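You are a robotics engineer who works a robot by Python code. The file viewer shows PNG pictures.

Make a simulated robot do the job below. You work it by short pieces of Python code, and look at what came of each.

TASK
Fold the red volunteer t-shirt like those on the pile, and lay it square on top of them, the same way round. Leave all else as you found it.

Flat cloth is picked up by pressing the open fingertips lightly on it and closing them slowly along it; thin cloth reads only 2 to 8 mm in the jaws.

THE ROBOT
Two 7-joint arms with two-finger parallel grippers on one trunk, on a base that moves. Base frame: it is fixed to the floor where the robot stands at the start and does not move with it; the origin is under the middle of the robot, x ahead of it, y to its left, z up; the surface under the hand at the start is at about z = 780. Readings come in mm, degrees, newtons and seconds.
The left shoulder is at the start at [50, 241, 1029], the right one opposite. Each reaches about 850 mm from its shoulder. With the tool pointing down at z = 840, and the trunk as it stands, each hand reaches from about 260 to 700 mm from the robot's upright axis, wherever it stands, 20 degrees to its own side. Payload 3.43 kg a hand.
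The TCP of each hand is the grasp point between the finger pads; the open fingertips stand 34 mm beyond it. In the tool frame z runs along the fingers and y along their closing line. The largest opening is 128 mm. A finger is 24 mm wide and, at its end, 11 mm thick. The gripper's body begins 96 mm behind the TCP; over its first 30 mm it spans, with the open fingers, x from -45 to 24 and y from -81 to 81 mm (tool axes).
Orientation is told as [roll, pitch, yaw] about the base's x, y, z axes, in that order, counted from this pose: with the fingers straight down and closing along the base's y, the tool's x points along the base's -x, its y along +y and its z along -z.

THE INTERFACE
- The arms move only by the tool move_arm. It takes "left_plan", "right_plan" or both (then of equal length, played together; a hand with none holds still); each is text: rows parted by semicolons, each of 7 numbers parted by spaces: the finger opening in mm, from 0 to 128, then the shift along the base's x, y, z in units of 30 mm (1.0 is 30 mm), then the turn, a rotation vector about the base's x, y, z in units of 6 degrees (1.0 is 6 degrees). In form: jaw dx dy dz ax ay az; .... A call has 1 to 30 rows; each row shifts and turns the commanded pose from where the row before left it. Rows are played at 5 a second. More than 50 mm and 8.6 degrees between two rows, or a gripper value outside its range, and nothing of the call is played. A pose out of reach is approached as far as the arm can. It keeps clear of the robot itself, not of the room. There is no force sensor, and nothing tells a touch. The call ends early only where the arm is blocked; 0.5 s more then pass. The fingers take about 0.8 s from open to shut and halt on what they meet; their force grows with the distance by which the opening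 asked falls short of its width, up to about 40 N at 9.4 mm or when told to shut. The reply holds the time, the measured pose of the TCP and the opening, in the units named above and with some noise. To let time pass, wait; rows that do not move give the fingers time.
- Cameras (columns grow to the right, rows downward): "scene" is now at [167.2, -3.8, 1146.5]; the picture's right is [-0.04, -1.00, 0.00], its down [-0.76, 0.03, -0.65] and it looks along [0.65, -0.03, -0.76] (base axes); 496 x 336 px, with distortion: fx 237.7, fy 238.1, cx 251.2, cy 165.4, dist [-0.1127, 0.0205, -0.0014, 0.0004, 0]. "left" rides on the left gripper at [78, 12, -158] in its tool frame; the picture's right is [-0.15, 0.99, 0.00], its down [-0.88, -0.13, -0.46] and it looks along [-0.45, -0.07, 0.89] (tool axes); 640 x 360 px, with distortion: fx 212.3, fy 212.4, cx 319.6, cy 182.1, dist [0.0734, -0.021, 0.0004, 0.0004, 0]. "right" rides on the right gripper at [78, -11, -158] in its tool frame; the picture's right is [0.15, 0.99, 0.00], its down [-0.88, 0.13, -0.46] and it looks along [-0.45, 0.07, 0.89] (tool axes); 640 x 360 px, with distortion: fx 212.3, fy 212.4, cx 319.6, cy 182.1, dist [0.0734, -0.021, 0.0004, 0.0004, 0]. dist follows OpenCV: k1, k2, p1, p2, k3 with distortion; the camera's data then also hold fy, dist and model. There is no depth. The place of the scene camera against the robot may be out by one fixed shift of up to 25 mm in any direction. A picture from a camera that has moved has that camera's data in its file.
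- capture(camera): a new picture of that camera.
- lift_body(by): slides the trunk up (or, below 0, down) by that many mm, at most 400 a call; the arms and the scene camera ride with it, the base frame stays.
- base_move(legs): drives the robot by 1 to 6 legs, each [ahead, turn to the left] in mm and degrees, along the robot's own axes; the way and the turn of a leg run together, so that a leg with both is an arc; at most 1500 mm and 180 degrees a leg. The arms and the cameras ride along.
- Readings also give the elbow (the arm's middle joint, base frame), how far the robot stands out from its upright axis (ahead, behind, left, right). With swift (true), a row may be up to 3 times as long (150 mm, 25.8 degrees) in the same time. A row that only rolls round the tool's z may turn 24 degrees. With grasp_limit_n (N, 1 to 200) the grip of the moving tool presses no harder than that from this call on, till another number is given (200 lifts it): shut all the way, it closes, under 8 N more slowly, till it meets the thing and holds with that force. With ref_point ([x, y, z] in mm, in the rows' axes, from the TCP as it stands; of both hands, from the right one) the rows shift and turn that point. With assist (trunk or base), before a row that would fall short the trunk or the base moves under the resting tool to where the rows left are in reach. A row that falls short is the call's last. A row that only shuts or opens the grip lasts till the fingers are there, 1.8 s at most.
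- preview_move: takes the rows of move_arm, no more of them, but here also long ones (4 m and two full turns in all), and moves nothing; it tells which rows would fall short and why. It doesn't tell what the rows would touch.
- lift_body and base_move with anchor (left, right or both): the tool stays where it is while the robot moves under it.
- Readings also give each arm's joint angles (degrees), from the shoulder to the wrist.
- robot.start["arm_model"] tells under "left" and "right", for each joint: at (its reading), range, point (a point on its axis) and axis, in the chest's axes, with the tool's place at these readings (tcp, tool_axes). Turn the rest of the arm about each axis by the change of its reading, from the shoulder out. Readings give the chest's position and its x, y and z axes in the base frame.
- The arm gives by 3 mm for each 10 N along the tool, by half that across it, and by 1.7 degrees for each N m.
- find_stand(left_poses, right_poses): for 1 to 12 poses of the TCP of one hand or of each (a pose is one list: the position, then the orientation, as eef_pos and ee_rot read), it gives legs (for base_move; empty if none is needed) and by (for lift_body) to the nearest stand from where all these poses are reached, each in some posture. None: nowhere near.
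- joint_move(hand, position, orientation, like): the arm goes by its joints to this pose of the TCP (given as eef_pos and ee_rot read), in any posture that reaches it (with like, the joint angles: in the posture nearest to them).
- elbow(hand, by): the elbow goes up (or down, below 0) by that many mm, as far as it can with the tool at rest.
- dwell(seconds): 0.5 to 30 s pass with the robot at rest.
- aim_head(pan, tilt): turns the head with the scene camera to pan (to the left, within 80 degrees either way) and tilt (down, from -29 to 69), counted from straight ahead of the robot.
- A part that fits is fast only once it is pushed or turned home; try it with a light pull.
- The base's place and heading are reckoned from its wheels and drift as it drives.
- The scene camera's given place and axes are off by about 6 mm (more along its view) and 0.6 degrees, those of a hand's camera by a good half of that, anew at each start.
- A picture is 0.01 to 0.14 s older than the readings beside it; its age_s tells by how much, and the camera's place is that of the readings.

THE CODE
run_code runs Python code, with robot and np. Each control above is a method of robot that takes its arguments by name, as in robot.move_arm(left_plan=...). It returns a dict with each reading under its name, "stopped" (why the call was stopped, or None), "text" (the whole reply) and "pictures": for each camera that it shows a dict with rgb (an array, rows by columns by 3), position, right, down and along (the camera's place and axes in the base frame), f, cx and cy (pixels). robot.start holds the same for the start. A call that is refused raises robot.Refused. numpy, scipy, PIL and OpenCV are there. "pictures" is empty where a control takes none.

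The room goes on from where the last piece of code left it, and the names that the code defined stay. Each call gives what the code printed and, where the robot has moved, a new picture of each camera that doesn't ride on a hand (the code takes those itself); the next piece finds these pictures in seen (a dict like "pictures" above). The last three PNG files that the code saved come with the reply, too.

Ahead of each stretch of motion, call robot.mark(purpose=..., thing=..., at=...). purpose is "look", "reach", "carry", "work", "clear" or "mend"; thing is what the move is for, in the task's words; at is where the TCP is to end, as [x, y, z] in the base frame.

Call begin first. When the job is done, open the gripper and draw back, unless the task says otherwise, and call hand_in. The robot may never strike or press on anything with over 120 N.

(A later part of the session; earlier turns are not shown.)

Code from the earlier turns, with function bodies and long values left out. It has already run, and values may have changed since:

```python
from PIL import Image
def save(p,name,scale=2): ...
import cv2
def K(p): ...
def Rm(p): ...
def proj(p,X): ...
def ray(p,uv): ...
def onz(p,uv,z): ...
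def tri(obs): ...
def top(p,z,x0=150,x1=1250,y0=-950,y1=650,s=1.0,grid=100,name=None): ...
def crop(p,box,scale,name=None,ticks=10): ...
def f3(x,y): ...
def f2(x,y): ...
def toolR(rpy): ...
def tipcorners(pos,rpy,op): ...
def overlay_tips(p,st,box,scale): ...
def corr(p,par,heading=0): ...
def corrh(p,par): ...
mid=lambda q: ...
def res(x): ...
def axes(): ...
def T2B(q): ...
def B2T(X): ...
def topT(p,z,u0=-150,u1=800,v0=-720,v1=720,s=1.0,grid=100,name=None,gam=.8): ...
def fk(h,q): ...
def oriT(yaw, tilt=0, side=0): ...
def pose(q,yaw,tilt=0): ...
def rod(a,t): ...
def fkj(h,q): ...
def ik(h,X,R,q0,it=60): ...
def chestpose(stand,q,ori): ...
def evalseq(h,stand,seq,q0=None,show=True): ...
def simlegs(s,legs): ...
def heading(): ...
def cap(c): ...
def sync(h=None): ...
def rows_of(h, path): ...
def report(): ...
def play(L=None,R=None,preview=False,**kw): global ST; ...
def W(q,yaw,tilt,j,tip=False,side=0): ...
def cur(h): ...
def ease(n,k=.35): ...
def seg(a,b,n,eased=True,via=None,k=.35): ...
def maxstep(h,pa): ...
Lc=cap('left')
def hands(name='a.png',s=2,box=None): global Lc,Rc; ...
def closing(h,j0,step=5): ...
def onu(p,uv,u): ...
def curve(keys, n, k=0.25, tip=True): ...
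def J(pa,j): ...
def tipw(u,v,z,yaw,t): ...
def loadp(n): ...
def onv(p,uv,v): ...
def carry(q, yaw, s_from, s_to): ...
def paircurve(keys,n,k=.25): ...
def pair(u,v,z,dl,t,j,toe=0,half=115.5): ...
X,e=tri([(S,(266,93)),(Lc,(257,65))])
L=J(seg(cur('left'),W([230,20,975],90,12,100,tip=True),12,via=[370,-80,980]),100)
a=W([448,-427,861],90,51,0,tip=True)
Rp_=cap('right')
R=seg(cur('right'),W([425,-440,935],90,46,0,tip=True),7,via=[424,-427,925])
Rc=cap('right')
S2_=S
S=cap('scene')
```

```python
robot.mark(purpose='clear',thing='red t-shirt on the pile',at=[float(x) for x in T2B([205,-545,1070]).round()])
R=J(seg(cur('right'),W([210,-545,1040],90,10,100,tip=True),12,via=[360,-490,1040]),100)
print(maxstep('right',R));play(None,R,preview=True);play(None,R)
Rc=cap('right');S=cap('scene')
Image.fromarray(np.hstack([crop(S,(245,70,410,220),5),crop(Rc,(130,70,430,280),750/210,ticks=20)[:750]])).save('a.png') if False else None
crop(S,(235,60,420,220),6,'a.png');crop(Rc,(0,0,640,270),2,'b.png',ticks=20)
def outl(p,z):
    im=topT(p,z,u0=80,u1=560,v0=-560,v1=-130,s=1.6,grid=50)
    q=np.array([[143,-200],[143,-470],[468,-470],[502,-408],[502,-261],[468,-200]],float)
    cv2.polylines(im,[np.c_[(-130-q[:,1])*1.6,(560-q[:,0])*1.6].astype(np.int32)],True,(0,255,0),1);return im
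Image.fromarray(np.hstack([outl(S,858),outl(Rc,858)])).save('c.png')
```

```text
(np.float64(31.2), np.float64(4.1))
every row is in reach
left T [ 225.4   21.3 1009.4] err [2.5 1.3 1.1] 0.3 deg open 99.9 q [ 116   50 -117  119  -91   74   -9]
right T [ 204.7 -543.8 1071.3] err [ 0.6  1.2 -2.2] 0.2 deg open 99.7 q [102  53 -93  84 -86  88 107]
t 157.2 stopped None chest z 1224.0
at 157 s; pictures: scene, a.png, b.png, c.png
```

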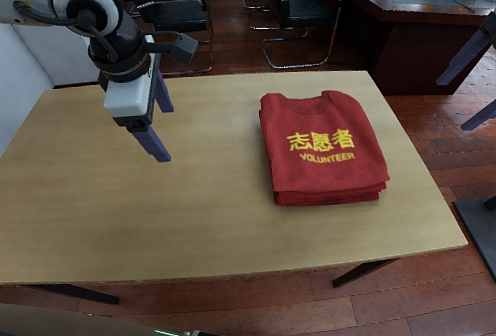

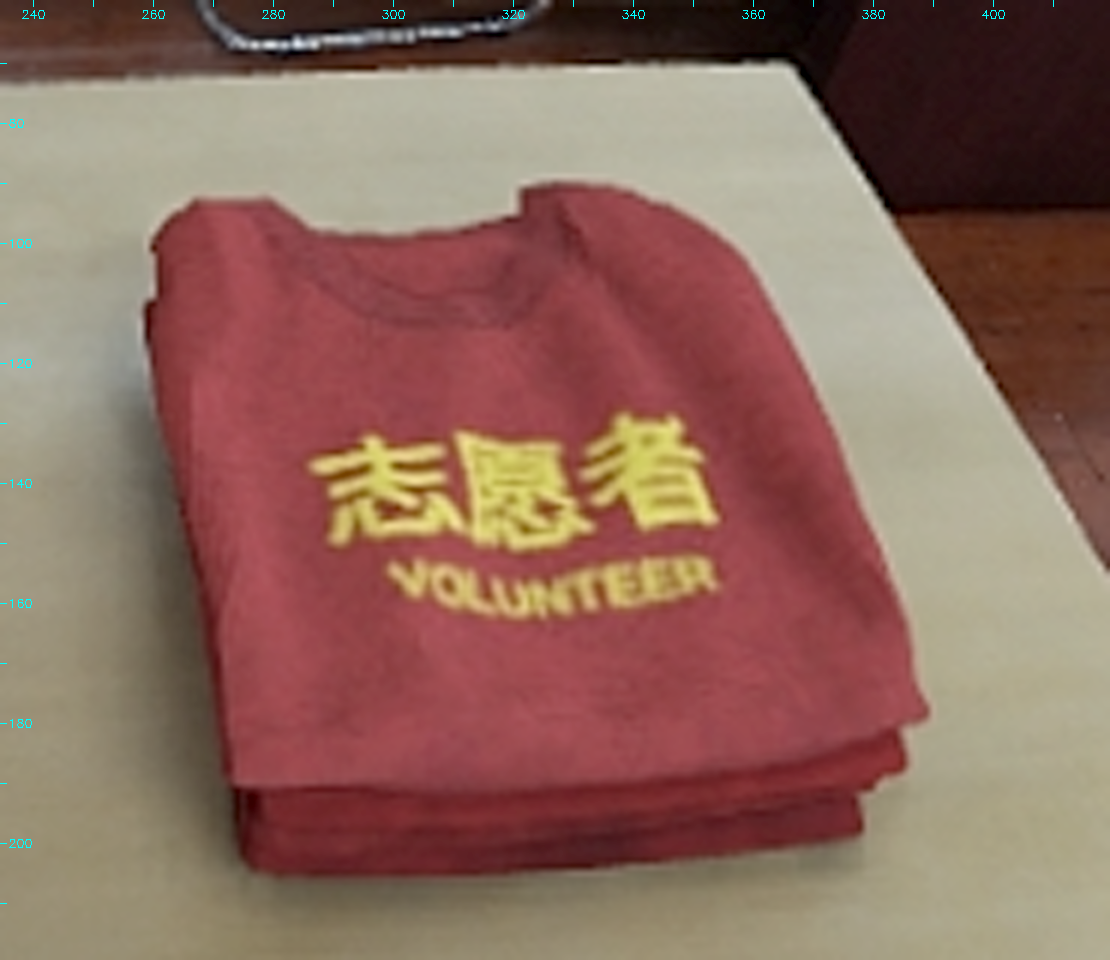

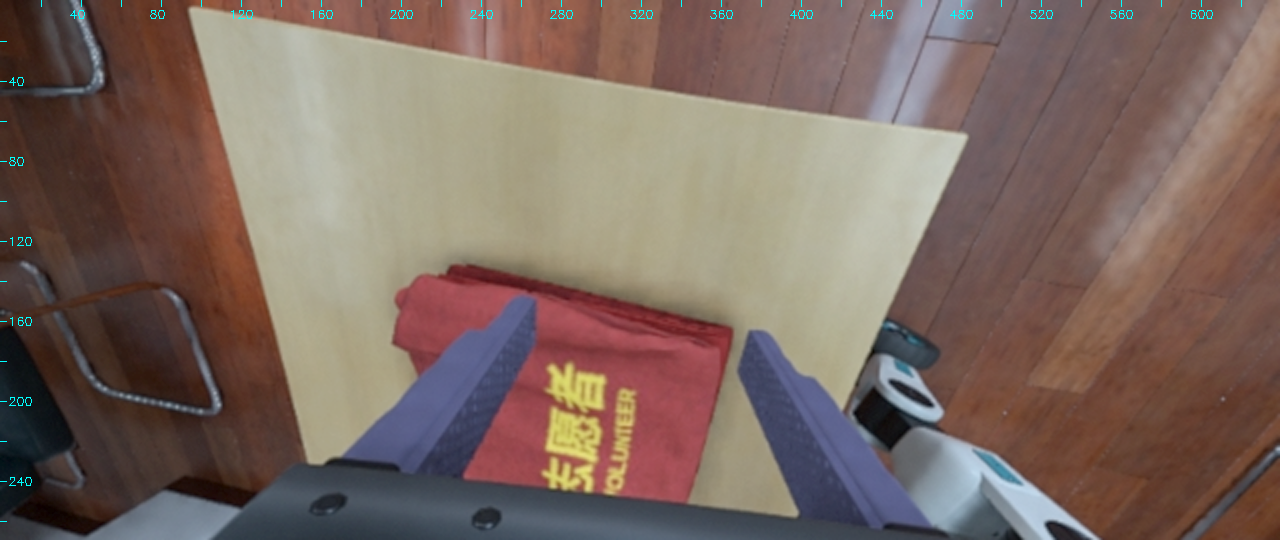

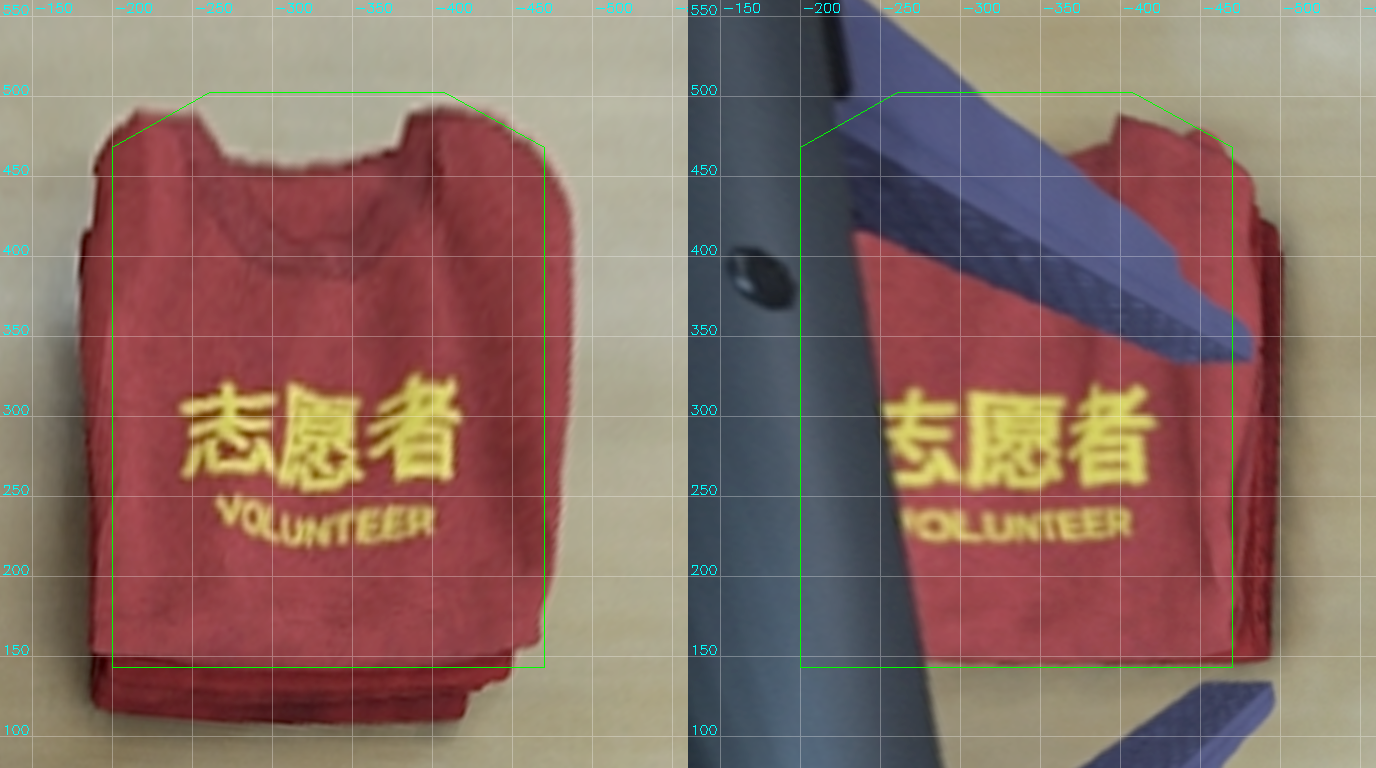

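Request:
hand_in()

```text
Handed in.
```

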